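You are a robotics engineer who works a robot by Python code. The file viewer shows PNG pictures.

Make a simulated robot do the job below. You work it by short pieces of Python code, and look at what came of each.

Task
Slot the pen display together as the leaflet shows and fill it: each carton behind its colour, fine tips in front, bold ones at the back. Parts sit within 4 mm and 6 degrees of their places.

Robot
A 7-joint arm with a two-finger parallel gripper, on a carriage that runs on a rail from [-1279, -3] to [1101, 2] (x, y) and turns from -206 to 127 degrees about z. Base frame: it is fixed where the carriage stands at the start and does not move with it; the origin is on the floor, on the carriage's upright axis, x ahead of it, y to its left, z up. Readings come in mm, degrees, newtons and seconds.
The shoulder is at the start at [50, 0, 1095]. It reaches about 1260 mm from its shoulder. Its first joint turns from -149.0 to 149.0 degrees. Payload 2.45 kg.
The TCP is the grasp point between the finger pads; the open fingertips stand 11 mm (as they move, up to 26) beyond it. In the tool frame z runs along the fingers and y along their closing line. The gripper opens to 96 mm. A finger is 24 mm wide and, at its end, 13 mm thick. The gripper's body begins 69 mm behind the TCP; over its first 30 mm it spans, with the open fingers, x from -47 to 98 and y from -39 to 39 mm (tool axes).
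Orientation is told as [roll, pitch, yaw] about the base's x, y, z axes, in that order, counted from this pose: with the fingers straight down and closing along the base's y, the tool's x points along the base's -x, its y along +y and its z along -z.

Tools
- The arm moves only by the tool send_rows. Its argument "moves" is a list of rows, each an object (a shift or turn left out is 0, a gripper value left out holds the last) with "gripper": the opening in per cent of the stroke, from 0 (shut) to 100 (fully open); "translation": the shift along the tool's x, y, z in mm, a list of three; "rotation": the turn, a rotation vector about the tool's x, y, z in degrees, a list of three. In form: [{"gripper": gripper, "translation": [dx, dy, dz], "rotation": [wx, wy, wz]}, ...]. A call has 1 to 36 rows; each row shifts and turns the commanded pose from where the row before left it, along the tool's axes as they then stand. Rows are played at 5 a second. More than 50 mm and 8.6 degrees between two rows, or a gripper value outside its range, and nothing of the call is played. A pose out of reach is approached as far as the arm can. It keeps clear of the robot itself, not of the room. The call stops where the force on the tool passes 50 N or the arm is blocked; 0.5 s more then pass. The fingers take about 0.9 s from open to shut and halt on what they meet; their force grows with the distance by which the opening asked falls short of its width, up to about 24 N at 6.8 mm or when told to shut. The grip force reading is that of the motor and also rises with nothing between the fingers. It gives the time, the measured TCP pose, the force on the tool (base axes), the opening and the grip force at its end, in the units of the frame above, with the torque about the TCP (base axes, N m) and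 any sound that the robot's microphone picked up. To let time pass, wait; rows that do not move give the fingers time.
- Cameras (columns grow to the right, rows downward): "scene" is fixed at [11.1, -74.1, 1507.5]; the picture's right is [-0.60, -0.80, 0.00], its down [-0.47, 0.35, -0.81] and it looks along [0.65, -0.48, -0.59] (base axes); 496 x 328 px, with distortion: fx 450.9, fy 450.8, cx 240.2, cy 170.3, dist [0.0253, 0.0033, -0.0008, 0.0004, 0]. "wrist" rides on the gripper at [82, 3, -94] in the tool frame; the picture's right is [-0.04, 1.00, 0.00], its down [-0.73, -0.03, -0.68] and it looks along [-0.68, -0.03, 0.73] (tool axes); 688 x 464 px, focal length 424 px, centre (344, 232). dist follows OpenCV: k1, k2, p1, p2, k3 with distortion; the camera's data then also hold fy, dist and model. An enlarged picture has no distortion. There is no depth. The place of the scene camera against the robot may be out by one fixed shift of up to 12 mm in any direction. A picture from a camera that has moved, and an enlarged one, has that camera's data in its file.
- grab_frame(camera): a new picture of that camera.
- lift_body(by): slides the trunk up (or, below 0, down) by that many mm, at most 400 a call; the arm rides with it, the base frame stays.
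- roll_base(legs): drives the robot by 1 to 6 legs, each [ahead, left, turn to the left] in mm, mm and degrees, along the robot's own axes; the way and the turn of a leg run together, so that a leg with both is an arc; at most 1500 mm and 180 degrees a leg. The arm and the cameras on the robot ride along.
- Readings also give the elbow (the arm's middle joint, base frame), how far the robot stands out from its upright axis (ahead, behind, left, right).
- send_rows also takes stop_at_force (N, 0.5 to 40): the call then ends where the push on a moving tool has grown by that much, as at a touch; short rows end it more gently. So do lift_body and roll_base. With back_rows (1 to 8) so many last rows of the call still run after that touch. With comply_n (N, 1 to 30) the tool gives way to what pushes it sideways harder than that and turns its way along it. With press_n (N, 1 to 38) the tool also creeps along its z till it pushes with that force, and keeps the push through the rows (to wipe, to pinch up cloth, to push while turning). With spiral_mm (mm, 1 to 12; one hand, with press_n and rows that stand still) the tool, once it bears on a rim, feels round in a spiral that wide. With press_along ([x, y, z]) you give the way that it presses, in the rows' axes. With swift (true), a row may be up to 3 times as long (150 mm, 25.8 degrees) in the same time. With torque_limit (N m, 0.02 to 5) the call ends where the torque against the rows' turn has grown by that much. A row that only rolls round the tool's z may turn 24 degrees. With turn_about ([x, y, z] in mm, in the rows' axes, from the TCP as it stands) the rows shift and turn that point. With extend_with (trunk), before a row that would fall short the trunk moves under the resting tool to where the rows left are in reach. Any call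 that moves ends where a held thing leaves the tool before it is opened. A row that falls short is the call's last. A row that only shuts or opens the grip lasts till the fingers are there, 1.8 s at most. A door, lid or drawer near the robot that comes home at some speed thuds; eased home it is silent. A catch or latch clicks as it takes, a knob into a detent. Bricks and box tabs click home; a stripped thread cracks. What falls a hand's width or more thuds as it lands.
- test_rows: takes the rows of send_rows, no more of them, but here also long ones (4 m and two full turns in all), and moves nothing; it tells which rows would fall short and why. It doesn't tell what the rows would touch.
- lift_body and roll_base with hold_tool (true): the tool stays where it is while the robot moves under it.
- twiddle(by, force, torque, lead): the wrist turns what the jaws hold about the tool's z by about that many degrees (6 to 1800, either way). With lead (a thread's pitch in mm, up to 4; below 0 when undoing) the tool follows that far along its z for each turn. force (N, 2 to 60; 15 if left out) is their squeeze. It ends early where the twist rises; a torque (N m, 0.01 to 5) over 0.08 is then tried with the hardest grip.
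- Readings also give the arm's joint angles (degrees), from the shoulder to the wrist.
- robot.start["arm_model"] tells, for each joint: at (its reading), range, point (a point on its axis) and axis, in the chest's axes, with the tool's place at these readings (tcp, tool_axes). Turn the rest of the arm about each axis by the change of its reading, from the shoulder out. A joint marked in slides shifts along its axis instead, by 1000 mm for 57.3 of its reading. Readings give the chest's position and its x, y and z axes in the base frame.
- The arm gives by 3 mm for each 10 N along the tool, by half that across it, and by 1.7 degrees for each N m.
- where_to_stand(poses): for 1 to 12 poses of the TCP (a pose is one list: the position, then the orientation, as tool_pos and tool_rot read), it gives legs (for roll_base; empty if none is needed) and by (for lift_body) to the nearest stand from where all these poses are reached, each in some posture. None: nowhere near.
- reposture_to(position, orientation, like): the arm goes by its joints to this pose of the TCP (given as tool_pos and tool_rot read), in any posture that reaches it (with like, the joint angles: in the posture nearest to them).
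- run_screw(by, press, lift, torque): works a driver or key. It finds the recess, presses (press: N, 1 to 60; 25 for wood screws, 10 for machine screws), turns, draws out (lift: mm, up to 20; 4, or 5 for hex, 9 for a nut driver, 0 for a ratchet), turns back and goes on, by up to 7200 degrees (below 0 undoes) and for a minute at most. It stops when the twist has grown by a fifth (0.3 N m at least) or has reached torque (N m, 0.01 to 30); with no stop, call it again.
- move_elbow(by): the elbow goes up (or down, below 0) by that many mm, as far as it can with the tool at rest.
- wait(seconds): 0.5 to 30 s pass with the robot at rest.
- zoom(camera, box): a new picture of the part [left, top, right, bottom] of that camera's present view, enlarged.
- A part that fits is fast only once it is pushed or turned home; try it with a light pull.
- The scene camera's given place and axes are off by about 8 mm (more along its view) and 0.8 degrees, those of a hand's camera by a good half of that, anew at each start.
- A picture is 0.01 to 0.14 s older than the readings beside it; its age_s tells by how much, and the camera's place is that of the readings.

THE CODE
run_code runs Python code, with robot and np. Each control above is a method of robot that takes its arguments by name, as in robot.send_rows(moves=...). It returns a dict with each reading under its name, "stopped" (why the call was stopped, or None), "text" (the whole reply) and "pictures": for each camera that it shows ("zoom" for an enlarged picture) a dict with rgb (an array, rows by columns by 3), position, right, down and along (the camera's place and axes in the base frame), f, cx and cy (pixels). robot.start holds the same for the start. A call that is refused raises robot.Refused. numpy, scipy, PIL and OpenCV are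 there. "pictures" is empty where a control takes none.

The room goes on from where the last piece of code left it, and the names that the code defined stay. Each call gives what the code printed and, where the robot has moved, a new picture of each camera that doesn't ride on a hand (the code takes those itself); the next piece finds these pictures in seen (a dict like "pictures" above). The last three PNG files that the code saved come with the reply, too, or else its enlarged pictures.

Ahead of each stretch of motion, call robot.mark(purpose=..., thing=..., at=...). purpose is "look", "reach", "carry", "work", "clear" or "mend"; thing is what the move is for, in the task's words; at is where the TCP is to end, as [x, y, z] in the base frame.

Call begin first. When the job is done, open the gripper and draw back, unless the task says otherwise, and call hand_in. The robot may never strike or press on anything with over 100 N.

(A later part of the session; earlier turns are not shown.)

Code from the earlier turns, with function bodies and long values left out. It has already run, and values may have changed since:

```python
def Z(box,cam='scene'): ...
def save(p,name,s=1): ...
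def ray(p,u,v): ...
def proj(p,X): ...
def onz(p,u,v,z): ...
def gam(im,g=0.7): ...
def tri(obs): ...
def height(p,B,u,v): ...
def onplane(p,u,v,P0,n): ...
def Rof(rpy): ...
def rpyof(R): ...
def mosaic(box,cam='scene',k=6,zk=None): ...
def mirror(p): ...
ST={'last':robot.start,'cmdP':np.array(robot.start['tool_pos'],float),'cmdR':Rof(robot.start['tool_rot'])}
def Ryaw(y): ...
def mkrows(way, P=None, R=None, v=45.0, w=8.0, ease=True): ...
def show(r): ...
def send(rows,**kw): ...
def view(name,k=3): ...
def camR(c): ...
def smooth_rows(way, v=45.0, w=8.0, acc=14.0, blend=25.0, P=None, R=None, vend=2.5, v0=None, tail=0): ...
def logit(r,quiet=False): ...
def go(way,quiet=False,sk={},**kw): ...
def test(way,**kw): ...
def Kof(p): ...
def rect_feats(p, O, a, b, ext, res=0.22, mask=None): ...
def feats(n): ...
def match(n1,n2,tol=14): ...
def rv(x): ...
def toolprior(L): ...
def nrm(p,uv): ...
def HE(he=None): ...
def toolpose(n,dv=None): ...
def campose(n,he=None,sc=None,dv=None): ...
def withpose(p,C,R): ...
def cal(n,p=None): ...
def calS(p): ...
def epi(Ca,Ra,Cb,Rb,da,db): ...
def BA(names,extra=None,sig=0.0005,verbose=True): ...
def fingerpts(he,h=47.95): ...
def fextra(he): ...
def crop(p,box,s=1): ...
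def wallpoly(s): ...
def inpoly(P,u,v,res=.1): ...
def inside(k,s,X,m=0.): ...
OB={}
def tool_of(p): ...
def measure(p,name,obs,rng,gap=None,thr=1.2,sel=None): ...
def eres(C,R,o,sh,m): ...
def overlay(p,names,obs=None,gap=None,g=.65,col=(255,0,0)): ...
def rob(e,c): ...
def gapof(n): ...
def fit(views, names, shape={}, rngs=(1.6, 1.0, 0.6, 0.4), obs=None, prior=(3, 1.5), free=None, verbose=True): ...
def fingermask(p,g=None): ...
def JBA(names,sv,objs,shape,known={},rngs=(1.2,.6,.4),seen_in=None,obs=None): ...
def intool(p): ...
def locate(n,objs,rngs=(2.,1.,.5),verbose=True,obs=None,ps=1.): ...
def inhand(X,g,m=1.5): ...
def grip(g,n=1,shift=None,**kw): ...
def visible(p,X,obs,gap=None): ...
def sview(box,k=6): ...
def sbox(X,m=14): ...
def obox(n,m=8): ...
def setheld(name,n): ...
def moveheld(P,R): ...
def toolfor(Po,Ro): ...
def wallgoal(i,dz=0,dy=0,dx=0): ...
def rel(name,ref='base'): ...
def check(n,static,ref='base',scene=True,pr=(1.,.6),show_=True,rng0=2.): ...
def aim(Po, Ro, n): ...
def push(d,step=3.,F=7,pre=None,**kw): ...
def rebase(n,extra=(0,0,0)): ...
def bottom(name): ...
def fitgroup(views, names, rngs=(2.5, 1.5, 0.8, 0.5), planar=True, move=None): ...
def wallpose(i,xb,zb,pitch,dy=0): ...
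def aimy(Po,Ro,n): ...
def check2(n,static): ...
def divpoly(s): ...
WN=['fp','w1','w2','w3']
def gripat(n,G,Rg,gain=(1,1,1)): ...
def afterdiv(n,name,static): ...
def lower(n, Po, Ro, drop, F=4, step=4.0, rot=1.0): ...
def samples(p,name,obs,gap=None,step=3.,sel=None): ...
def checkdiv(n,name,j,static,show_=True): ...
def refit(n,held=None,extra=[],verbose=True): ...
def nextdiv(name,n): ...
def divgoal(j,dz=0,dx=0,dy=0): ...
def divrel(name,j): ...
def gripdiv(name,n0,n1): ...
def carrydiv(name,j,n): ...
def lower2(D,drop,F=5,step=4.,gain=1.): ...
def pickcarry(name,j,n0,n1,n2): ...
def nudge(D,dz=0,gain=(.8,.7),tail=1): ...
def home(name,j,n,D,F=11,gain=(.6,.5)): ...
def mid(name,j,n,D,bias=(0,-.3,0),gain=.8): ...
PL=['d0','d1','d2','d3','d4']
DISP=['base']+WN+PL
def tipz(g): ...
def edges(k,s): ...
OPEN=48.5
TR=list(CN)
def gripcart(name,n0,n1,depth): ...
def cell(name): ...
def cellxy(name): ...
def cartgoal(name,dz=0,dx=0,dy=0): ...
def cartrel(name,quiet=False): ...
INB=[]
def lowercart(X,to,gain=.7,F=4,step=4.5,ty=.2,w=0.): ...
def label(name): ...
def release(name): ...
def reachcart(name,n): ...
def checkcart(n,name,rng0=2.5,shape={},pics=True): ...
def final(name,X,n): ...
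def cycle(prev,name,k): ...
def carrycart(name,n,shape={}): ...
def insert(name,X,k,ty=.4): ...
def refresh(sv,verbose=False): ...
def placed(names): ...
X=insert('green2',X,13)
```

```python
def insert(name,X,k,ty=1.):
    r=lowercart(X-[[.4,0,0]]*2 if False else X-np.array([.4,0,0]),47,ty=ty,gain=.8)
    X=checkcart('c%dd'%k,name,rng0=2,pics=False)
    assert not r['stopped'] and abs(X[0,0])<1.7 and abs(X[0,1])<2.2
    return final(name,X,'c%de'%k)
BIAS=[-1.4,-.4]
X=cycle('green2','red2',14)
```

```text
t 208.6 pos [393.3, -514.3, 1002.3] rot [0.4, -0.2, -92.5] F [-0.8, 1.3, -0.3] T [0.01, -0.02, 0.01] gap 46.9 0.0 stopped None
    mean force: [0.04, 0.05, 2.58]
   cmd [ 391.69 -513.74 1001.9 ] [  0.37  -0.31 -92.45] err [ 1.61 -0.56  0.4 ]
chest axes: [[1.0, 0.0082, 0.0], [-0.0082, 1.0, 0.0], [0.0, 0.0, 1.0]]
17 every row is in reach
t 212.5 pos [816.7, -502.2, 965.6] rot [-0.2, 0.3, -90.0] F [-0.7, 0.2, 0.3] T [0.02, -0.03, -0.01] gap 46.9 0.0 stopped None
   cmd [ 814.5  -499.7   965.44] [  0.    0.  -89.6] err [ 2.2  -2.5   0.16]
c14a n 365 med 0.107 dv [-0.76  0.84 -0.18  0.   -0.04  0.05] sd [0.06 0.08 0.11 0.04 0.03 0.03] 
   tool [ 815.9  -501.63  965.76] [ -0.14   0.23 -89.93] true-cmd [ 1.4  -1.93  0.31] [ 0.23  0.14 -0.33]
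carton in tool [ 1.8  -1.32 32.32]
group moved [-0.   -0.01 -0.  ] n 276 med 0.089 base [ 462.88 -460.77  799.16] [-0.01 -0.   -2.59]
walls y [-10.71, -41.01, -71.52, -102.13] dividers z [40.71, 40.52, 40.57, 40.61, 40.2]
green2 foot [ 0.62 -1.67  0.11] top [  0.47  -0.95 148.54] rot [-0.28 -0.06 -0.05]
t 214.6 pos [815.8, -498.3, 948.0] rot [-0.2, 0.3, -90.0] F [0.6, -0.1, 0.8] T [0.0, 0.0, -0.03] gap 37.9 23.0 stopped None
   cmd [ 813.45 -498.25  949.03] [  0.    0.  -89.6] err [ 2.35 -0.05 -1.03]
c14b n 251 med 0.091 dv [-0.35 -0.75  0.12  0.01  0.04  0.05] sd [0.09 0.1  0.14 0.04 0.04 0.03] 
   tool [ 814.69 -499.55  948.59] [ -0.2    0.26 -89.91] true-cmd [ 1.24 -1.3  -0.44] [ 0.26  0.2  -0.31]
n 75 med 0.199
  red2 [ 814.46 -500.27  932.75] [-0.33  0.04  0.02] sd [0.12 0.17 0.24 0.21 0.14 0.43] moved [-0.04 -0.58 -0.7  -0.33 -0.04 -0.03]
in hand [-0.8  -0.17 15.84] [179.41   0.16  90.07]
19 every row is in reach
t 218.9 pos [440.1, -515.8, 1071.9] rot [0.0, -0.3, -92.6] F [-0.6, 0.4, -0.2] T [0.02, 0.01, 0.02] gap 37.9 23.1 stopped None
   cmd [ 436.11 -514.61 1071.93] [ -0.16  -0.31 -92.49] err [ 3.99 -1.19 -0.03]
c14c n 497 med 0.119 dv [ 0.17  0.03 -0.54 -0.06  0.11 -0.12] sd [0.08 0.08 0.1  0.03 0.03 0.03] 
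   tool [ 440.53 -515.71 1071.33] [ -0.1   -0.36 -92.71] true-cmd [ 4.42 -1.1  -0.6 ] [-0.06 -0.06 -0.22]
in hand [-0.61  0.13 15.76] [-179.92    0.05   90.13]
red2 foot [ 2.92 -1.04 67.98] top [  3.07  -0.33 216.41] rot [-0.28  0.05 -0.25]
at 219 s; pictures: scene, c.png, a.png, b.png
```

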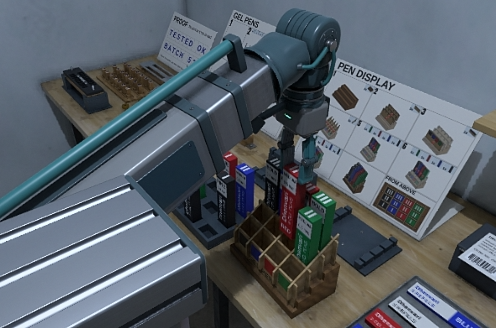

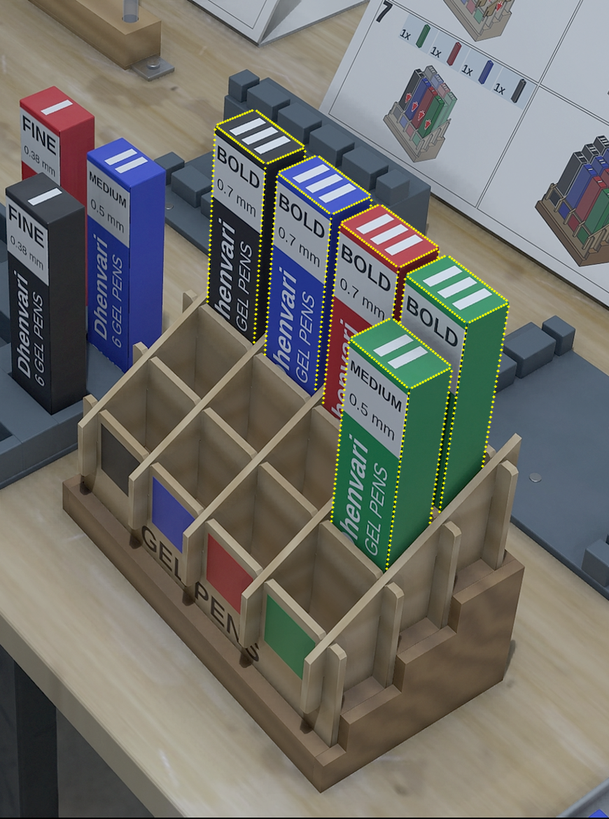

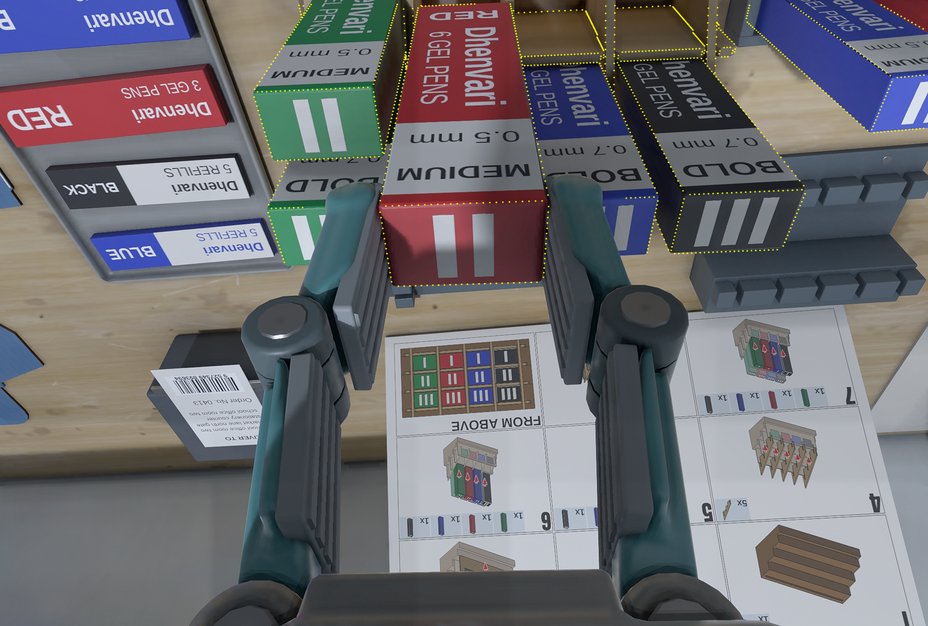

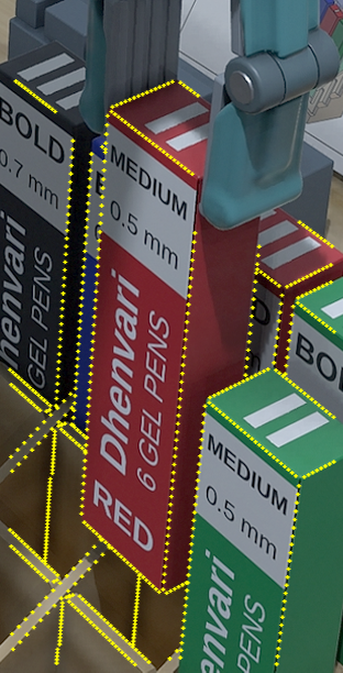

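```python
c=OB['base']['R']@np.array([-1.7,1.4,-3.])
r=go([(ST['cmdP']+c,None)],v=2.5,tail=1)
X=checkcart('c14c2','red2',pics=False)
```

```text
t 219.6 pos [437.6, -514.2, 1069.7] rot [0.0, -0.3, -92.6] F [0.0, -1.0, -0.8] T [0.04, 0.0, -0.01] gap 37.9 22.9 stopped None
   cmd [ 434.47 -513.14 1068.93] [ -0.16  -0.31 -92.49] err [ 3.13 -1.06  0.77]
c14c2 n 477 med 0.116 dv [-0.45  0.37 -1.19  0.03  0.08 -0.08] sd [0.08 0.08 0.1  0.03 0.03 0.03] 
   tool [ 437.79 -514.81 1068.35] [ -0.14  -0.36 -92.71] true-cmd [ 3.32 -1.67 -0.58] [-0.06 -0.02 -0.22]
in hand [-0.95 -0.04 16.19] [-179.89    0.15   90.17]
red2 foot [ 0.12 -0.52 64.58] top [  0.11   0.11 213.01] rot [-0.24 -0.01 -0.3 ]
at 220 s; pictures: scene, b.png
```

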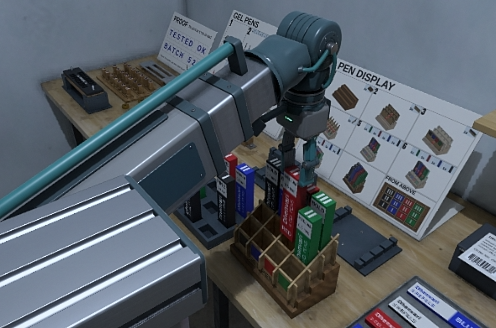

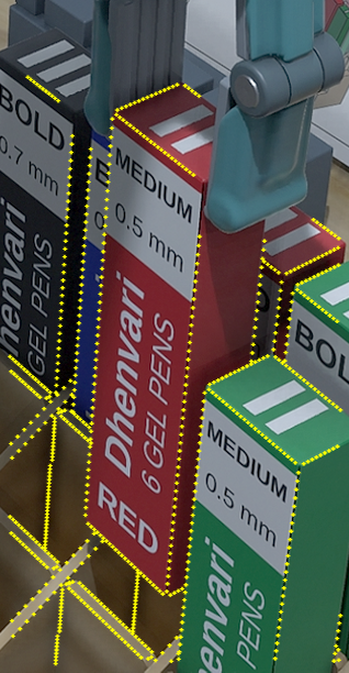

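```python
X=insert('red2',X,14,ty=.5)
```

```text
t 221.1 pos [437.3, -514.0, 1050.7] rot [0.0, -0.3, -92.6] F [0.4, 0.2, -0.7] T [0.04, 0.02, 0.0] gap 37.9 22.7 stopped None
   cmd [ 434.74 -512.33 1051.35] [ -0.16  -0.31 -92.49] err [ 2.56 -1.67 -0.65]
c14d n 518 med 0.133 dv [-0.48  0.38 -0.52 -0.01  0.11 -0.13] sd [0.07 0.08 0.09 0.03 0.03 0.03] 
   tool [ 436.53 -513.99 1050.56] [ -0.11  -0.37 -92.71] true-cmd [ 1.79 -1.66 -0.79] [-0.06 -0.04 -0.22]
in hand [-0.85  0.03 16.02] [-179.87    0.13   90.19]
red2 foot [-1.1   0.36 46.95] top [ -1.13   0.97 195.38] rot [-0.24 -0.01 -0.3 ]
t 223.4 pos [435.2, -514.1, 1016.7] rot [0.0, -0.3, -92.6] F [0.0, -0.3, -1.3] T [-0.01, 0.0, -0.01] gap 37.9 22.5 stopped None
   cmd [ 435.49 -512.79 1016.17] [ -0.16  -0.31 -92.49] err [-0.29 -1.31  0.53]
c14e n 679 med 0.132 dv [ 1.37  0.77 -0.25 -0.01  0.17 -0.09] sd [0.05 0.07 0.07 0.03 0.02 0.02] 
   tool [ 437.12 -514.3  1015.89] [ -0.18  -0.4  -92.69] true-cmd [ 1.63 -1.51 -0.28] [-0.1   0.02 -0.2 ]
in hand [-0.88  0.11 16.  ] [-179.84   -0.01   90.13]
red2 foot [-0.96  0.03 12.31] top [ -0.46   0.65 160.74] rot [-0.24  0.19 -0.23]
fingertips above the neighbour 3.1
at 223 s; pictures: scene, b.png
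```

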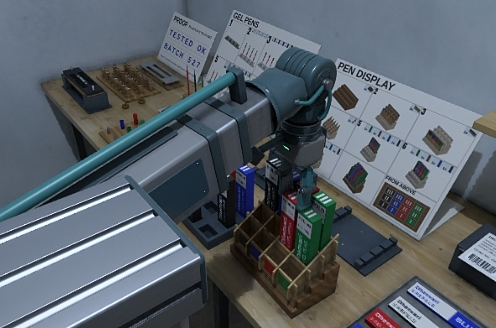

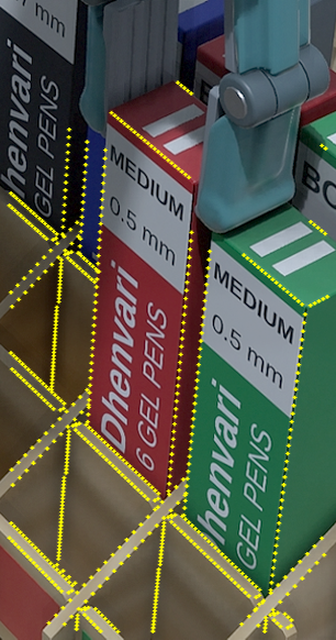

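```python
def reachcart(name,n):
    G=OB[name]['P']+[0,0,32]; P0=ST['cmdP']; zt=max(P0[2]+22,1056)
    robot.mark(purpose='reach',thing=label(name),at=[float(G[0]),float(G[1]),949.])
    way=[([P0[0],P0[1],zt],None,OPEN,18)]
    if G[0]>660: f=(610-P0[0])/(G[0]-P0[0]); way+=[([610,P0[1]+f*(G[1]-P0[1]),1050],Ryaw(-90.5)),([G[0],G[1],992],Ryaw(-89.6))]
    else: way+=[([G[0],G[1],1050],Ryaw(-89.6))]
    way+=[(G,None,None,16)]
    test(way,blend=16); r=go(way,blend=16,tail=1)
    view(n); locate(n,TR+DISP,rngs=(3,1.5,.7))
    P,R=toolpose(n); t=R.T@(OB[name]['P']-P); print('carton in tool',t)
    return t
BIAS=[-1.8,.3]
X=cycle('red2','blue2',15)
```

```text
t 224.2 pos [435.2, -514.2, 1016.6] rot [0.0, -0.3, -92.6] F [-0.3, 0.0, -0.1] T [0.02, -0.01, 0.0] gap 46.6 0.2 stopped None
    mean force: [-0.31, 0.26, -0.12]
   cmd [ 435.49 -512.79 1016.17] [ -0.16  -0.31 -92.49] err [-0.29 -1.41  0.43]
chest axes: [[1.0, 0.0082, 0.0], [-0.0082, 1.0, 0.0], [0.0, 0.0, 1.0]]
15 every row is in reach
t 227.9 pos [631.0, -554.9, 966.0] rot [0.1, 0.0, -89.7] F [0.0, 0.3, -0.4] T [-0.01, 0.02, 0.02] gap 46.5 0.0 stopped None
   cmd [ 628.6  -551.46  965.74] [  0.    0.  -89.6] err [ 2.4  -3.44  0.26]
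c15a n 524 med 0.094 dv [-0.74  1.41  0.85 -0.    0.03  0.02] sd [0.06 0.06 0.08 0.04 0.03 0.03] 
   tool [ 630.16 -553.62  966.28] [  0.01   0.01 -89.72] true-cmd [ 1.56 -2.16  0.54] [ 0.01 -0.01 -0.12]
carton in tool [ 2.16 -1.56 32.54]
group moved [0.   0.01 0.  ] n 283 med 0.09 base [ 462.88 -460.76  799.16] [-0.01 -0.   -2.58]
walls y [-10.45, -40.67, -71.28, -101.79] dividers z [40.69, 40.49, 40.55, 40.46, 40.16]
red2 foot [-0.12 -0.87  0.03] top [ -0.25  -0.73 148.46] rot [-0.05 -0.05 -0.62]
t 229.3 pos [628.9, -551.8, 949.6] rot [0.1, 0.0, -89.7] F [-0.9, -1.1, 0.3] T [-0.04, -0.01, 0.0] gap 37.4 15.3 stopped None
   cmd [ 627.42 -549.84  949.09] [  0.    0.  -89.6] err [ 1.48 -1.96  0.51]
c15b n 455 med 0.083 dv [-0.72  0.44 -0.06 -0.02  0.04 -0.07] sd [0.07 0.06 0.08 0.04 0.03 0.03] 
   tool [ 628.17 -551.77  950.1 ] [  0.04  -0.03 -89.83] true-cmd [ 0.74 -1.93  1.  ] [-0.03 -0.04 -0.23]
n 76 med 0.086
  blue2 [ 628.3  -552.03  933.35] [-0.27  0.14  0.01] sd [0.09 0.16 0.22 0.21 0.13 0.41] moved [-0.29 -0.57 -0.39 -0.26 -0.01 -0.44]
in hand [-0.26  0.13 16.75] [179.76  -0.17  90.16]
15 every row is in reach
t 233.1 pos [482.2, -516.2, 1075.0] rot [0.0, -0.6, -92.3] F [-0.2, 0.3, -0.6] T [0.01, 0.0, -0.02] gap 37.4 23.3 stopped None
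   cmd [ 479.99 -516.12 1072.84] [  0.18  -0.31 -92.48] err [ 2.21 -0.08  2.16]
c15c n 471 med 0.141 dv [ 1.05 -0.02 -1.08 -0.05  0.1  -0.09] sd [0.09 0.1  0.09 0.04 0.03 0.02] 
   tool [ 483.47 -517.04 1073.92] [ -0.03  -0.63 -92.4 ] true-cmd [ 3.48 -0.92  1.08] [-0.32  0.22  0.08]
in hand [-0.57 -0.06 17.36] [-179.74    0.1    90.13]
blue2 foot [ 1.61 -1.01 68.98] top [  1.45  -0.08 217.4 ] rot [-0.36 -0.06  0.05]
at 233 s; pictures: scene, c.png, a.png, b.png
```

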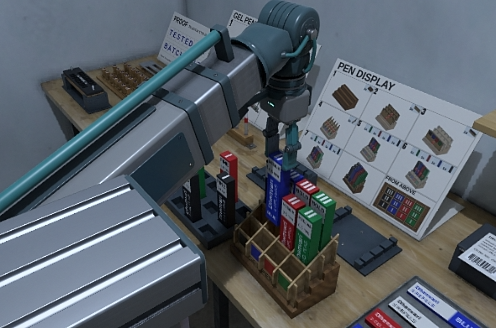

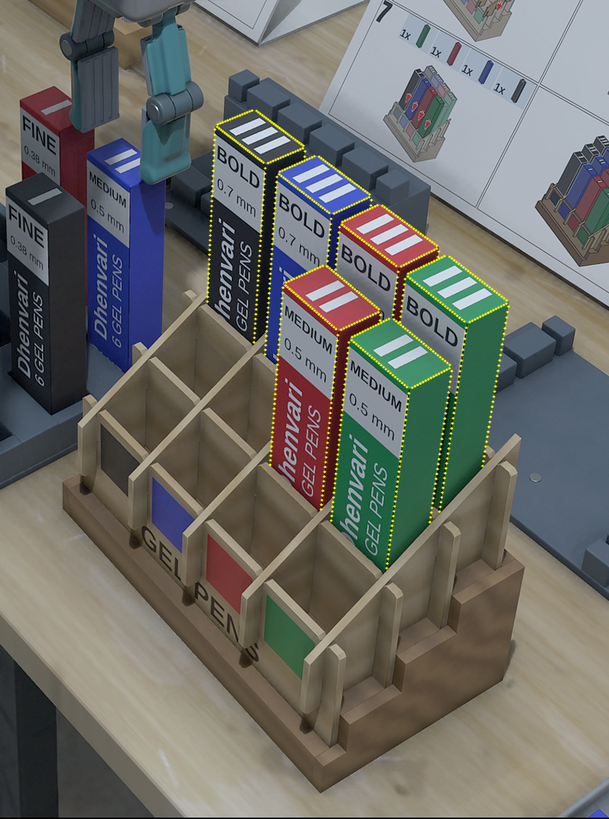

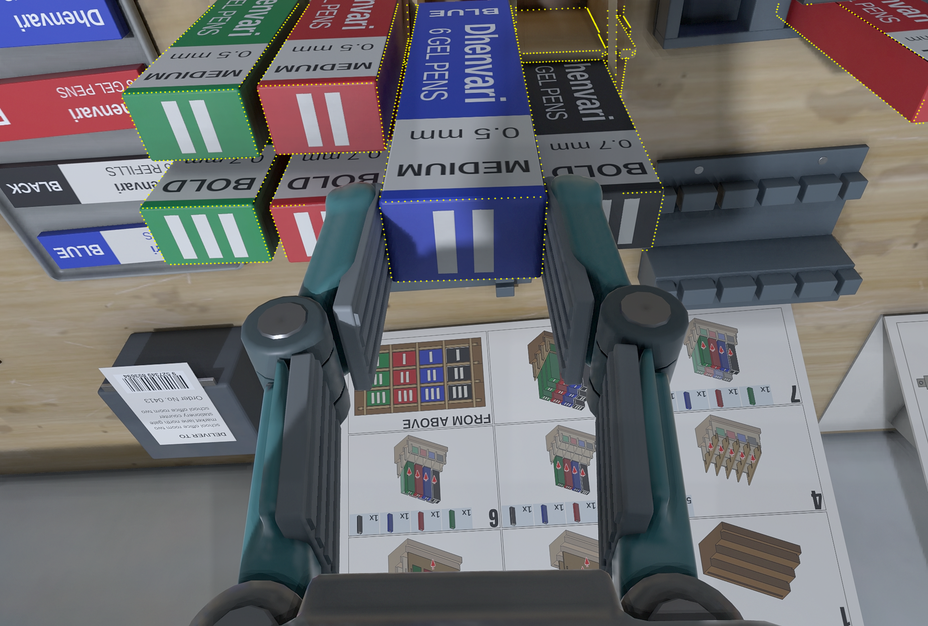

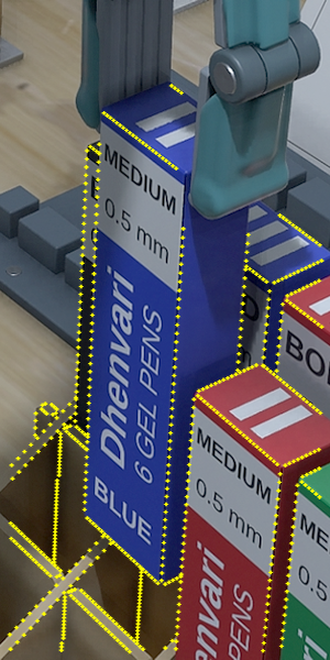

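```python
X=insert('blue2',X-np.array([.4,0,0]),15,ty=1.)
```

```text
t 234.7 pos [482.8, -516.8, 1053.0] rot [0.0, -0.5, -92.3] F [0.4, -0.4, -0.6] T [0.0, -0.03, -0.01] gap 37.4 23.3 stopped None
   cmd [ 479.42 -514.48 1050.87] [  0.18  -0.31 -92.48] err [ 3.38 -2.32  2.13]
c15d n 490 med 0.136 dv [ 0.56  0.58 -1.19 -0.13  0.1  -0.02] sd [0.08 0.09 0.08 0.04 0.03 0.02] 
   tool [ 481.98 -516.49 1051.58] [ -0.03  -0.6  -92.41] true-cmd [ 2.56 -2.02  0.71] [-0.29  0.22  0.08]
in hand [-0.38  0.1  17.03] [-179.7     0.07   90.17]
blue2 foot [ 0.19 -0.16 46.96] top [  0.09   0.6  195.39] rot [-0.3  -0.04  0.  ]
t 237.1 pos [481.3, -516.8, 1015.0] rot [0.0, -0.5, -92.3] F [0.7, 0.0, 3.4] T [0.01, 0.08, 0.0] gap 37.4 23.4 stopped None
   cmd [ 479.3  -514.56 1014.68] [  0.18  -0.31 -92.48] err [ 2.   -2.24  0.32]
c15e n 653 med 0.118 dv [ 0.44 -0.28 -0.46  0.13  0.18 -0.18] sd [0.06 0.07 0.06 0.03 0.02 0.02] 
   tool [ 481.61 -517.04 1014.74] [ -0.14  -0.41 -92.52] true-cmd [ 2.31 -2.47  0.06] [-0.09  0.32 -0.04]
in hand [-0.35  0.16 16.94] [-179.79   -0.05   90.16]
blue2 foot [-0.73 -0.38 10.2 ] top [ -0.23   0.13 158.63] rot [-0.2   0.19 -0.1 ]
fingertips above the neighbour 1.9
at 237 s; pictures: scene, b.png
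```

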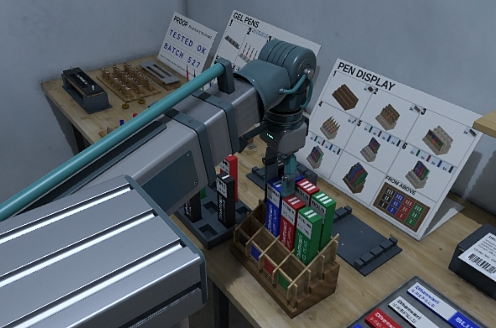

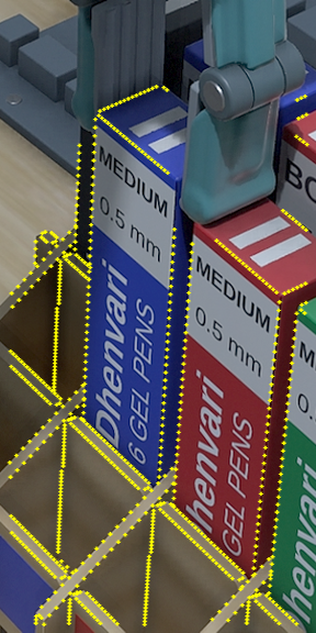

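```python
def final(name,X,n):
    r_,c_=cell(name); dep=25.2-ST['held'][1][2]
    r=lowercart(X,dep+3.8 if c_ else -2,gain=.7,ty=-.1,F=5,w=.25)
    X=checkcart(n,name,rng0=2,pics=False); dep=25.2-ST['held'][1][2]; print('fingertips above the neighbour',round(X[0,2]-dep,1)); return X
def release(name):
    P0=ST['cmdP']; robot.mark(purpose='clear',thing=label(name),at=[float(P0[0]),float(P0[1]),float(max(P0[2]+22,1045))])
    up=ST.pop('ease',0)
    rows=([{'translation':[0,0,-up]}] if up else [])+[{'gripper':OPEN}]
    r=send(rows); logit(r); INB.append(name)
    ST['cmdP']=P0+ST['cmdR']@np.array([0,0,-up])
    OB[name]['P'],OB[name]['R']=cartgoal(name)
ST['ease']=1.6
X=cycle('blue2','black2',16)
```

```text
t 237.9 pos [479.6, -515.4, 1016.4] rot [-0.1, -0.5, -92.3] F [0.1, 0.0, -0.3] T [0.03, 0.0, -0.01] gap 46.4 0.1 stopped None
   cmd [ 479.3  -514.56 1014.68] [  0.18  -0.31 -92.48] err [ 0.3  -0.84  1.72]
chest axes: [[1.0, 0.0082, 0.0], [-0.0082, 1.0, 0.0], [0.0, 0.0, 1.0]]
12 every row is in reach
t 240.9 pos [695.2, -447.8, 966.5] rot [-0.1, 0.1, -89.9] F [0.0, 0.3, -0.3] T [-0.01, 0.03, 0.0] gap 46.8 0.0 stopped None
   cmd [ 690.54 -447.8   965.68] [  0.    0.  -89.6] err [4.66 0.   0.82]
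c16a n 1035 med 0.089 dv [-1.58 -0.39  0.53  0.    0.02 -0.07] sd [0.05 0.05 0.05 0.02 0.02 0.01] 
   tool [ 692.77 -448.89  966.93] [ -0.13   0.08 -89.96] true-cmd [ 2.23 -1.09  1.25] [ 0.08  0.13 -0.36]
carton in tool [ 1.04 -2.15 33.26]
group moved [-0. -0. -0.] n 284 med 0.092 base [ 462.88 -460.76  799.16] [-0.01 -0.   -2.59]
walls y [-10.45, -40.68, -71.32, -101.82] dividers z [40.53, 40.52, 40.52, 40.52, 40.15]
blue2 foot [ 0.34 -0.2   0.02] top [  0.03  -0.15 148.45] rot [-0.02 -0.12 -0.29]
t 243.1 pos [689.1, -448.4, 948.1] rot [-0.2, 0.1, -89.9] F [-0.9, 1.3, -0.7] T [0.02, -0.01, -0.01] gap 37.8 23.5 stopped None
   cmd [ 688.87 -446.99  948.33] [  0.    0.  -89.6] err [ 0.23 -1.41 -0.23]
c16b n 855 med 0.086 dv [-0.28  0.04  0.33 -0.02 -0.05 -0.  ] sd [0.07 0.06 0.07 0.03 0.02 0.02] 
   tool [ 689.04 -448.6   948.83] [ -0.12   0.07 -89.93] true-cmd [ 0.17 -1.61  0.49] [ 0.07  0.12 -0.33]
n 102 med 0.061
  black2 [ 689.05 -448.21  933.29] [-0.03 -0.49 -0.16] sd [0.09 0.16 0.22 0.14 0.07 0.39] moved [-1.49 -0.41 -0.39 -0.18 -0.5   0.48]
in hand [ 0.37  0.04 15.53] [179.91   0.61  90.23]
15 every row is in reach
t 246.8 pos [527.7, -520.5, 1071.7] rot [-0.6, -0.3, -92.5] F [0.6, -0.3, -0.8] T [0.01, -0.01, -0.03] gap 37.8 22.9 stopped None
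   cmd [ 524.53 -518.76 1071.64] [ -0.6   -0.3  -92.49] err [ 3.17 -1.74  0.06]
c16c n 573 med 0.11 dv [ 0.02 -0.37 -1.69 -0.08  0.11 -0.01] sd [0.09 0.1  0.08 0.04 0.03 0.02] 
   tool [ 527.3  -521.45 1069.76] [ -0.75  -0.39 -92.55] true-cmd [ 2.76 -2.69 -1.88] [-0.08  0.15 -0.06]
in hand [ 0.7   0.07 15.17] [-179.83    0.66   90.14]
black2 foot [ 0.71 -1.74 66.99] top [  0.97  -1.16 215.42] rot [-0.22  0.1  -0.1 ]
at 247 s; pictures: scene, c.png, a.png, b.png
```

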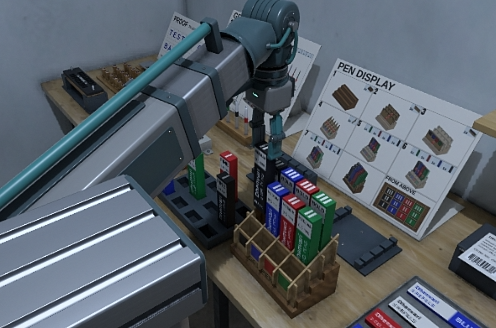

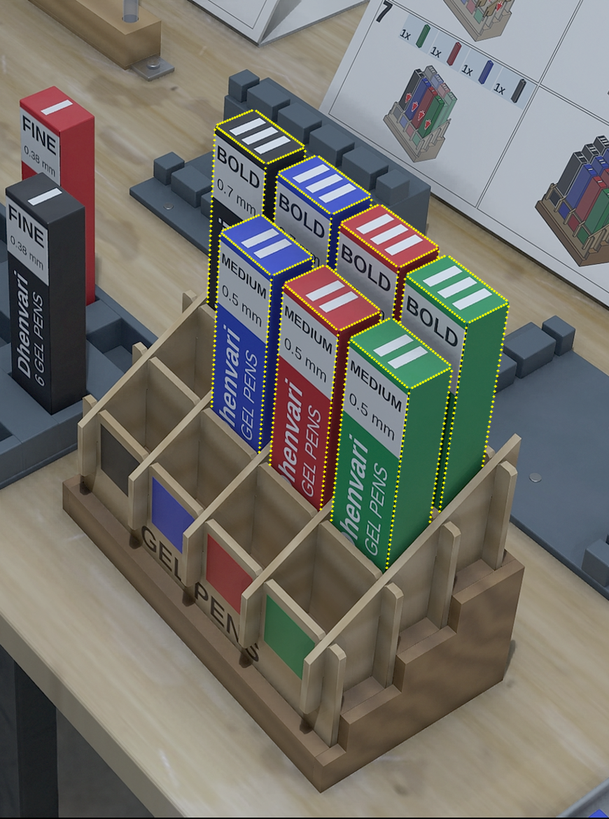

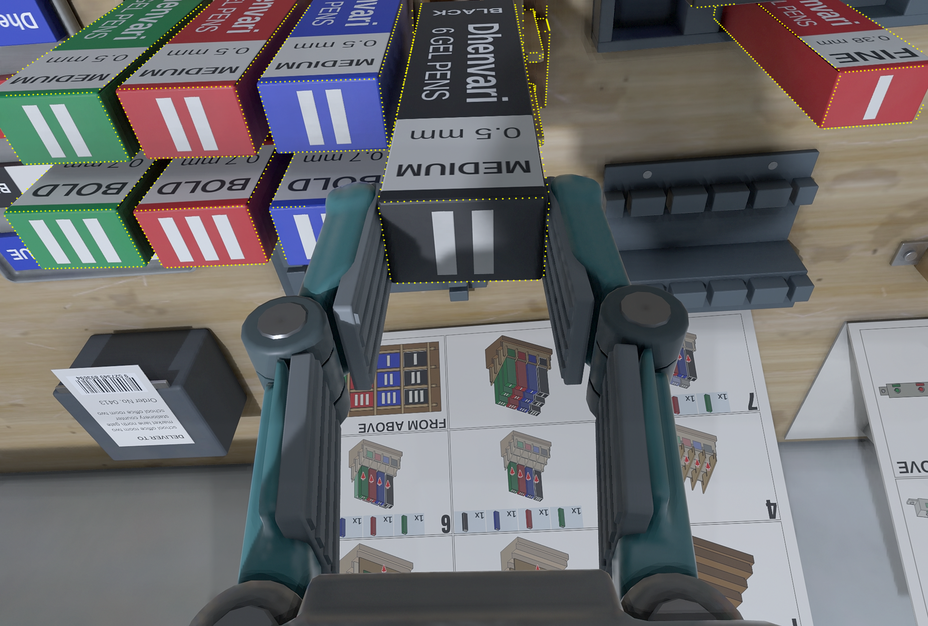

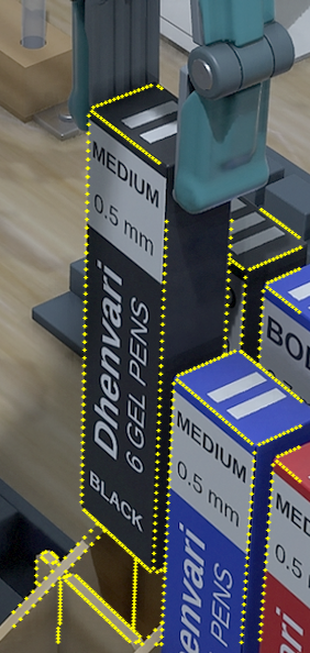

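```python
X=insert('black2',X,16,ty=1.)
```

```text
t 248.5 pos [526.3, -517.6, 1052.5] rot [-0.6, -0.3, -92.5] F [0.1, -0.2, -0.3] T [-0.03, 0.03, -0.01] gap 37.8 23.3 stopped None
   cmd [ 524.38 -516.57 1051.65] [ -0.6   -0.3  -92.49] err [ 1.92 -1.03  0.85]
c16d n 576 med 0.125 dv [-0.08 -0.46 -1.23 -0.1   0.15 -0.02] sd [0.08 0.09 0.07 0.04 0.03 0.02] 
   tool [ 526.56 -518.29 1050.91] [ -0.74  -0.41 -92.55] true-cmd [ 2.18 -1.73 -0.74] [-0.1   0.14 -0.06]
in hand [ 0.77  0.09 15.02] [-179.87    0.64   90.15]
black2 foot [-0.15  1.32 48.29] top [  0.11   2.04 196.72] rot [-0.28  0.1  -0.1 ]
t 250.8 pos [526.0, -518.6, 1019.0] rot [-0.6, -0.3, -92.5] F [0.2, -0.9, -1.2] T [-0.01, 0.0, 0.01] gap 37.8 23.3 stopped None
   cmd [ 524.39 -517.69 1017.34] [ -0.6   -0.3  -92.49] err [ 1.61 -0.91  1.66]
c16e n 708 med 0.114 dv [ 1.16 -1.17 -1.88  0.2   0.28 -0.14] sd [0.05 0.06 0.06 0.03 0.02 0.02] 
   tool [ 526.67 -520.4  1017.63] [ -0.89  -0.09 -92.74] true-cmd [ 2.28 -2.71  0.29] [ 0.22  0.27 -0.25]
in hand [ 0.66  0.16 15.09] [-179.94    0.46   90.15]
black2 foot [-0.77 -0.15 14.94] top [  0.35  -0.09 163.36] rot [-0.02  0.43 -0.3 ]
fingertips above the neighbour 4.8
at 251 s; pictures: scene, b.png
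```

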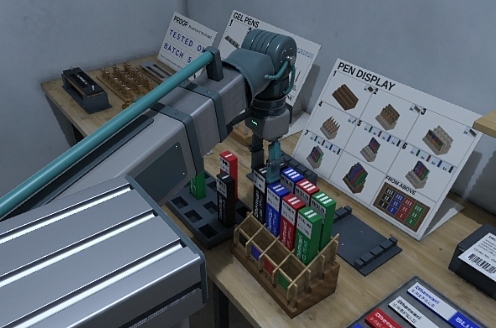

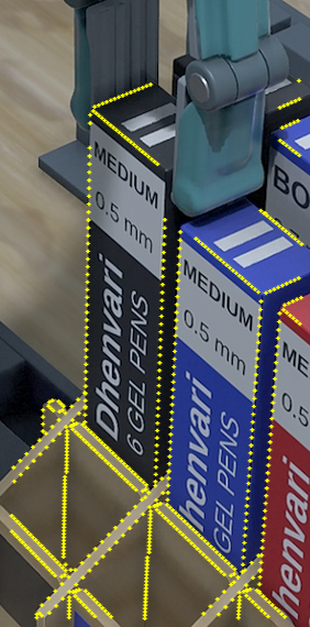

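```python
X=cycle('black2','green1',17)
```

```text
t 252.0 pos [526.0, -518.6, 1018.9] rot [-0.6, -0.3, -92.5] F [-0.5, -0.1, 0.3] T [0.0, -0.01, 0.02] gap 47.0 0.0 stopped None
    mean force: [-0.02, -0.09, -0.52]
   cmd [ 524.39 -517.69 1017.34] [ -0.6   -0.3  -92.49] err [ 1.61 -0.91  1.56]
chest axes: [[1.0, 0.0082, 0.0], [-0.0082, 1.0, 0.0], [0.0, 0.0, 1.0]]
12 every row is in reach
t 255.0 pos [753.9, -502.4, 965.7] rot [0.1, 0.0, -89.7] F [-0.2, -1.0, 0.4] T [-0.01, 0.01, 0.02] gap 46.3 0.0 stopped None
   cmd [ 752.64 -499.63  965.54] [  0.    0.  -89.6] err [ 1.26 -2.77  0.16]
c17a n 304 med 0.085 dv [ 0.13  0.26  0.37 -0.03  0.03 -0.11] sd [0.06 0.07 0.12 0.04 0.03 0.03] 
   tool [ 754.28 -502.66  965.94] [  0.08  -0.   -89.86] true-cmd [ 1.63 -3.03  0.39] [-0.   -0.08 -0.26]
carton in tool [ 3.04 -1.67 32.39]
group moved [-0. -0. -0.] n 283 med 0.09 base [ 462.88 -460.76  799.16] [-0.01 -0.   -2.59]
walls y [-10.46, -40.7, -71.52, -101.84] dividers z [40.55, 40.53, 40.52, 40.53, 40.16]
black2 foot [ 0.23 -0.21  0.06] top [  0.32  -0.63 148.49] rot [ 0.16  0.03 -0.56]
t 256.7 pos [752.9, -499.0, 950.1] rot [0.1, 0.0, -89.7] F [-0.5, -0.2, 0.3] T [-0.03, -0.01, 0.0] gap 37.6 23.1 stopped None
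   cmd [ 751.42 -497.36  949.05] [  0.    0.  -89.6] err [ 1.48 -1.64  1.05]
c17b n 176 med 0.101 dv [-1.31  0.51 -0.42  0.04 -0.07 -0.09] sd [0.11 0.08 0.15 0.05 0.05 0.05] 
   tool [ 752.14 -500.09  949.72] [  0.17   0.01 -89.82] true-cmd [ 0.73 -2.74  0.66] [ 0.01 -0.17 -0.22]
n 103 med 0.108
  green1 [ 752.28 -500.12  933.06] [-0.26 -0.11  0.22] sd [0.09 0.17 0.22 0.14 0.07 0.41] moved [-0.37 -0.49 -0.48 -0.15 -0.31  0.41]
in hand [-0.03  0.08 16.65] [179.73  -0.06  89.96]
19 every row is in reach
t 261.1 pos [393.0, -483.8, 1052.4] rot [-0.1, -0.4, -92.2] F [-0.1, -0.7, -0.3] T [0.0, 0.0, -0.02] gap 37.6 22.9 stopped None
   cmd [ 392.68 -482.02 1052.74] [  0.06  -0.31 -92.49] err [ 0.32 -1.78 -0.34]
c17c n 643 med 0.091 dv [ 0.39  0.24 -0.43  0.03  0.12 -0.18] sd [0.07 0.11 0.07 0.03 0.02 0.02] 
   tool [ 393.44 -484.13 1052.44] [ -0.19  -0.39 -92.43] true-cmd [ 0.77 -2.11 -0.3 ] [-0.08  0.26  0.06]
in hand [-0.4  -0.06 17.08] [-179.83    0.07   90.12]
green1 foot [-1.56 -1.93 67.77] top [ -1.22  -1.37 216.2 ] rot [-0.22  0.13  0.04]
at 261 s; pictures: scene, c.png, a.png, b.png
```

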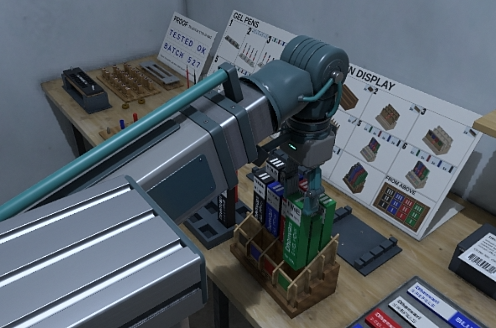

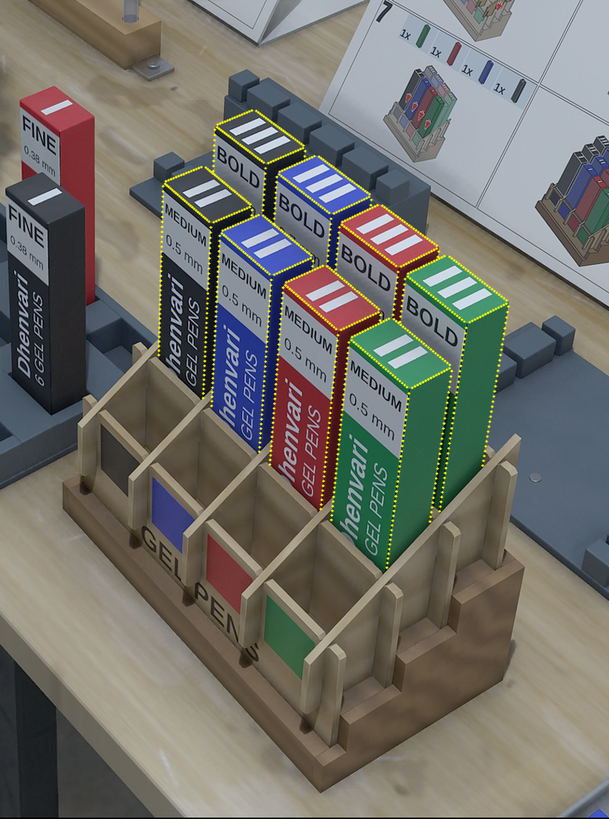

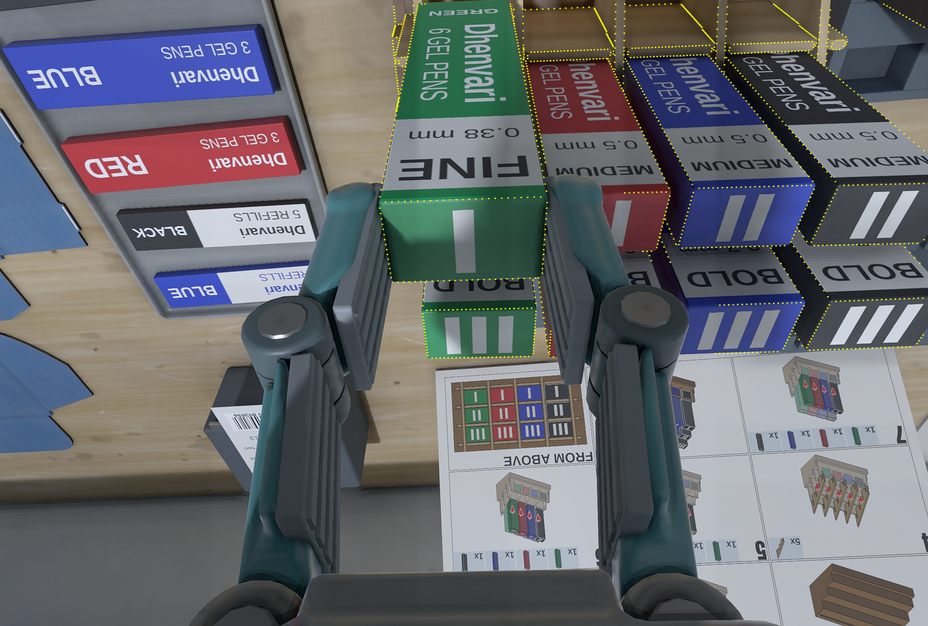

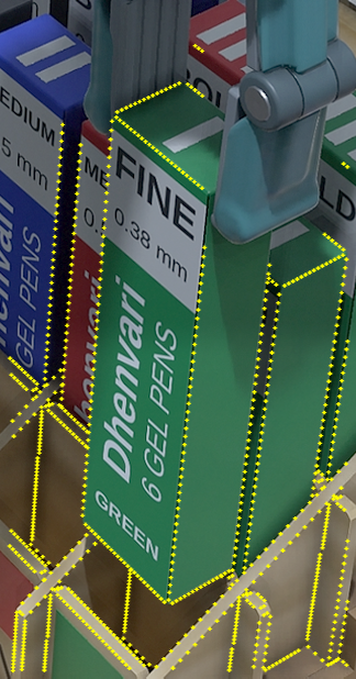

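```python
X=insert('green1',X,17,ty=1.)
```

```text
t 262.8 pos [395.8, -482.2, 1033.1] rot [-0.1, -0.5, -92.2] F [0.5, -0.7, -0.4] T [0.01, 0.03, 0.01] gap 37.6 22.9 stopped None
   cmd [ 394.35 -479.75 1031.97] [  0.06  -0.31 -92.49] err [ 1.45 -2.45  1.13]
c17d n 663 med 0.094 dv [ 0.06  0.16 -0.92  0.01  0.09 -0.19] sd [0.06 0.09 0.06 0.03 0.02 0.02] 
   tool [ 396.06 -482.17 1032.16] [ -0.18  -0.47 -92.45] true-cmd [ 1.72 -2.42  0.2 ] [-0.15  0.25  0.04]
in hand [-0.45  0.03 17.21] [-179.84   -0.     90.14]
green1 foot [ 0.91 -0.16 47.38] top [  1.4    0.63 195.8 ] rot [-0.3   0.19  0.  ]
t 266.0 pos [394.8, -482.0, 984.5] rot [0.0, -0.4, -92.2] F [0.3, -0.7, 3.5] T [0.02, 0.01, -0.01] gap 37.6 22.7 stopped None
   cmd [ 393.62 -479.81  982.59] [  0.06  -0.31 -92.49] err [ 1.18 -2.19  1.91]
c17e n 735 med 0.112 dv [-0.44  0.58  0.62 -0.02  0.17 -0.14] sd [0.06 0.08 0.07 0.03 0.02 0.02] 
   tool [ 394.32 -481.89  984.9 ] [ -0.14  -0.42 -92.4 ] true-cmd [ 0.7  -2.08  2.31] [-0.11  0.2   0.09]
in hand [-0.41  0.05 17.14] [-179.78   -0.01   90.13]
green1 foot [-0.73  0.38  0.18] top [ -0.33   0.9  148.61] rot [-0.2   0.15  0.06]
fingertips above the neighbour -7.9
at 266 s; pictures: scene, b.png
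```

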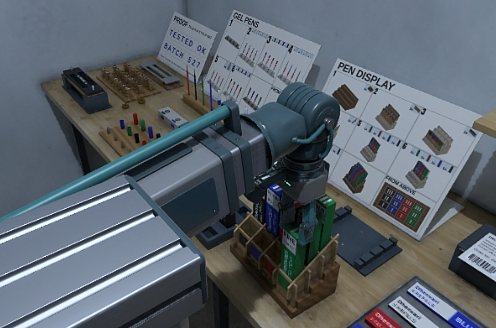

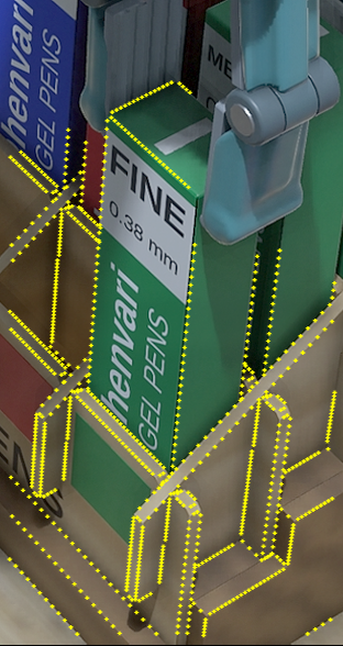

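```python
X=cycle('green1','red1',18)
```

```text
t 267.2 pos [394.8, -482.0, 984.5] rot [-0.1, -0.4, -92.2] F [-0.1, 0.1, 1.5] T [0.0, 0.01, -0.02] gap 47.0 0.0 stopped None
    mean force: [0.05, 0.18, 0.32]
   cmd [ 393.62 -479.81  982.59] [  0.06  -0.31 -92.49] err [ 1.18 -2.19  1.91]
chest axes: [[1.0, 0.0082, 0.0], [-0.0082, 1.0, 0.0], [0.0, 0.0, 1.0]]
16 every row is in reach
t 270.9 pos [692.7, -553.6, 966.2] rot [0.0, -0.4, -89.9] F [0.9, -0.5, -0.4] T [-0.01, -0.03, -0.04] gap 47.0 0.0 stopped None
   cmd [ 690.65 -551.69  965.43] [  0.    0.  -89.6] err [ 2.05 -1.91  0.77]
c18a n 289 med 0.079 dv [-0.78  0.9   0.27  0.05  0.05 -0.06] sd [0.07 0.09 0.14 0.05 0.03 0.04] 
   tool [ 691.51 -553.15  967.3 ] [ -0.06  -0.28 -89.93] true-cmd [ 0.87 -1.46  1.87] [-0.28  0.06 -0.33]
carton in tool [ 1.63 -0.83 33.86]
group moved [-0. -0.  0.] n 280 med 0.087 base [ 462.88 -460.76  799.16] [-0.01 -0.   -2.59]
walls y [-10.38, -40.54, -71.39, -101.76] dividers z [40.58, 40.54, 40.52, 40.5, 40.13]
green1 foot [-0.03 -0.85  0.03] top [ -0.02  -0.08 148.46] rot [-0.3   0.    0.14]
t 272.9 pos [691.9, -552.8, 948.0] rot [-0.1, -0.4, -89.9] F [0.2, -0.3, 0.1] T [0.0, 0.03, -0.01] gap 37.2 23.1 stopped None
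   cmd [ 690.   -550.59  947.47] [  0.    0.  -89.6] err [ 1.9  -2.21  0.53]
c18b n 148 med 0.064 dv [-1.24  0.66  0.14  0.08  0.07 -0.08] sd [0.24 0.17 0.35 0.05 0.05 0.05] 
   tool [ 690.65 -552.65  948.36] [ -0.14  -0.31 -89.95] true-cmd [ 0.65 -2.06  0.9 ] [-0.31  0.14 -0.35]
n 104 med 0.098
  red1 [ 690.49 -552.14  932.97] [-0.25  0.06  0.22] sd [0.09 0.17 0.22 0.14 0.07 0.42] moved [-0.15 -0.45 -0.46 -0.   -0.01  0.3 ]
in hand [ 0.6  -0.12 15.39] [-179.94    0.09   89.83]
17 every row is in reach
t 276.8 pos [437.6, -486.9, 1053.6] rot [-0.2, -0.1, -92.4] F [-0.4, -0.4, -0.3] T [0.01, -0.02, -0.03] gap 37.2 23.3 stopped None
   cmd [ 437.05 -484.52 1051.48] [ -0.08  -0.31 -92.49] err [ 0.55 -2.38  2.12]
c18c n 553 med 0.132 dv [ 0.99 -0.02 -0.45  0.06  0.1  -0.1 ] sd [0.07 0.08 0.09 0.03 0.03 0.03] 
   tool [ 439.16 -487.14 1052.77] [ -0.33  -0.04 -92.5 ] true-cmd [ 2.11 -2.62  1.29] [ 0.27  0.24 -0.01]
in hand [ 0.67  0.03 15.46] [-179.46    0.12   90.16]
red1 foot [-0.32  0.03 69.73] top [  0.24  -1.28 218.16] rot [ 0.5   0.21 -0.08]
at 277 s; pictures: scene, c.png, a.png, b.png
```

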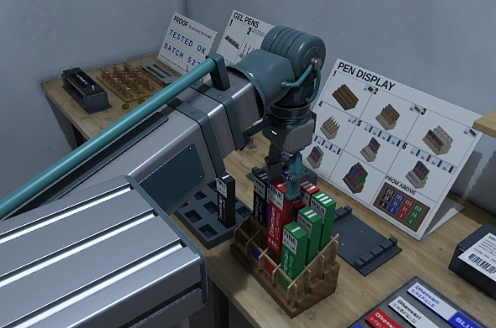

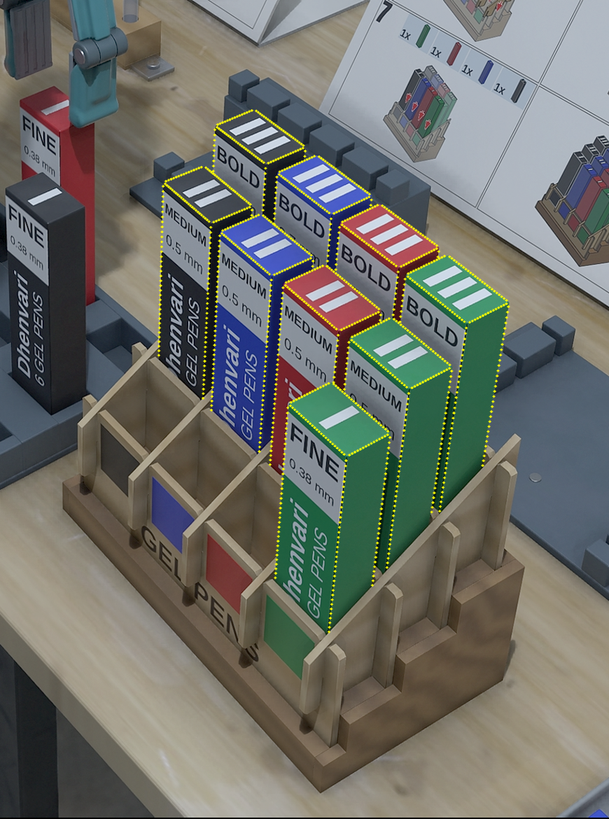

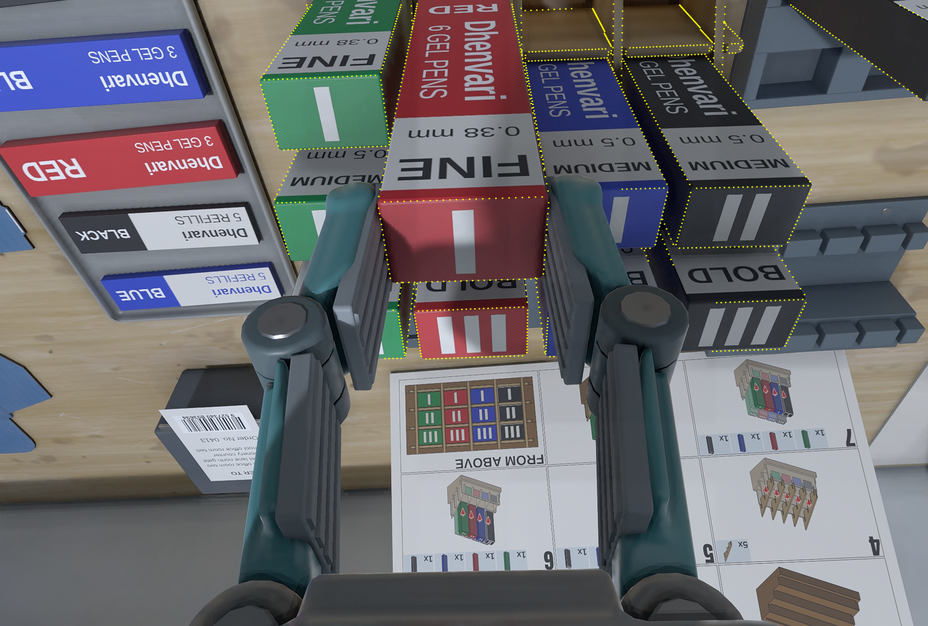

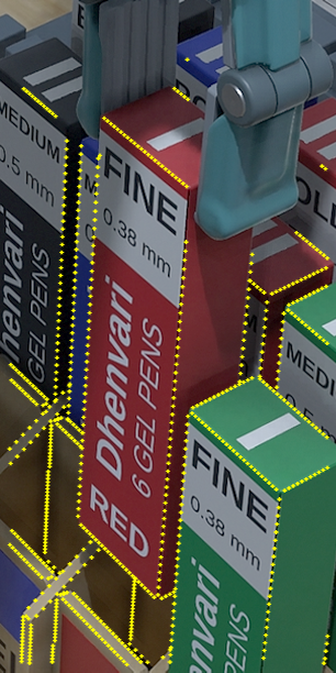

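```python
X=insert('red1',X,18,ty=1.)
```

```text
t 278.5 pos [437.4, -486.2, 1029.8] rot [-0.2, -0.1, -92.4] F [0.4, -0.6, -1.1] T [0.01, 0.02, 0.02] gap 37.2 23.2 stopped None
   cmd [ 437.66 -483.77 1028.75] [ -0.08  -0.31 -92.49] err [-0.26 -2.43  1.05]
c18d n 587 med 0.132 dv [ 0.8   0.14 -0.41 -0.02  0.15 -0.1 ] sd [0.06 0.08 0.07 0.03 0.03 0.03] 
   tool [ 438.75 -486.6  1029.47] [ -0.33  -0.13 -92.5 ] true-cmd [ 1.09 -2.83  0.72] [ 0.19  0.24 -0.01]
in hand [ 0.64 -0.01 15.46] [-179.51    0.1    90.18]
red1 foot [-0.86  0.13 46.42] top [ -0.24  -0.81 194.85] rot [ 0.36  0.24 -0.09]
t 280.6 pos [439.5, -486.8, 997.3] rot [-0.2, -0.2, -92.4] F [0.6, 0.2, -0.7] T [-0.01, -0.01, 0.01] gap 37.2 22.7 stopped None
   cmd [ 438.15 -483.79  995.86] [ -0.08  -0.31 -92.49] err [ 1.35 -3.01  1.44]
c18e n 678 med 0.121 dv [ 0.71  0.22 -0.06  0.14  0.14 -0.15] sd [0.04 0.06 0.06 0.03 0.02 0.02] 
   tool [ 439.45 -487.21  996.91] [ -0.35  -0.08 -92.56] true-cmd [ 1.3  -3.42  1.04] [ 0.24  0.26 -0.07]
in hand [ 0.64  0.09 15.39] [-179.55   -0.04   90.14]
red1 foot [-0.44 -0.39 13.93] top [  0.58  -1.37 162.36] rot [ 0.38  0.4  -0.11]
fingertips above the neighbour 4.1
at 281 s; pictures: scene, b.png
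```

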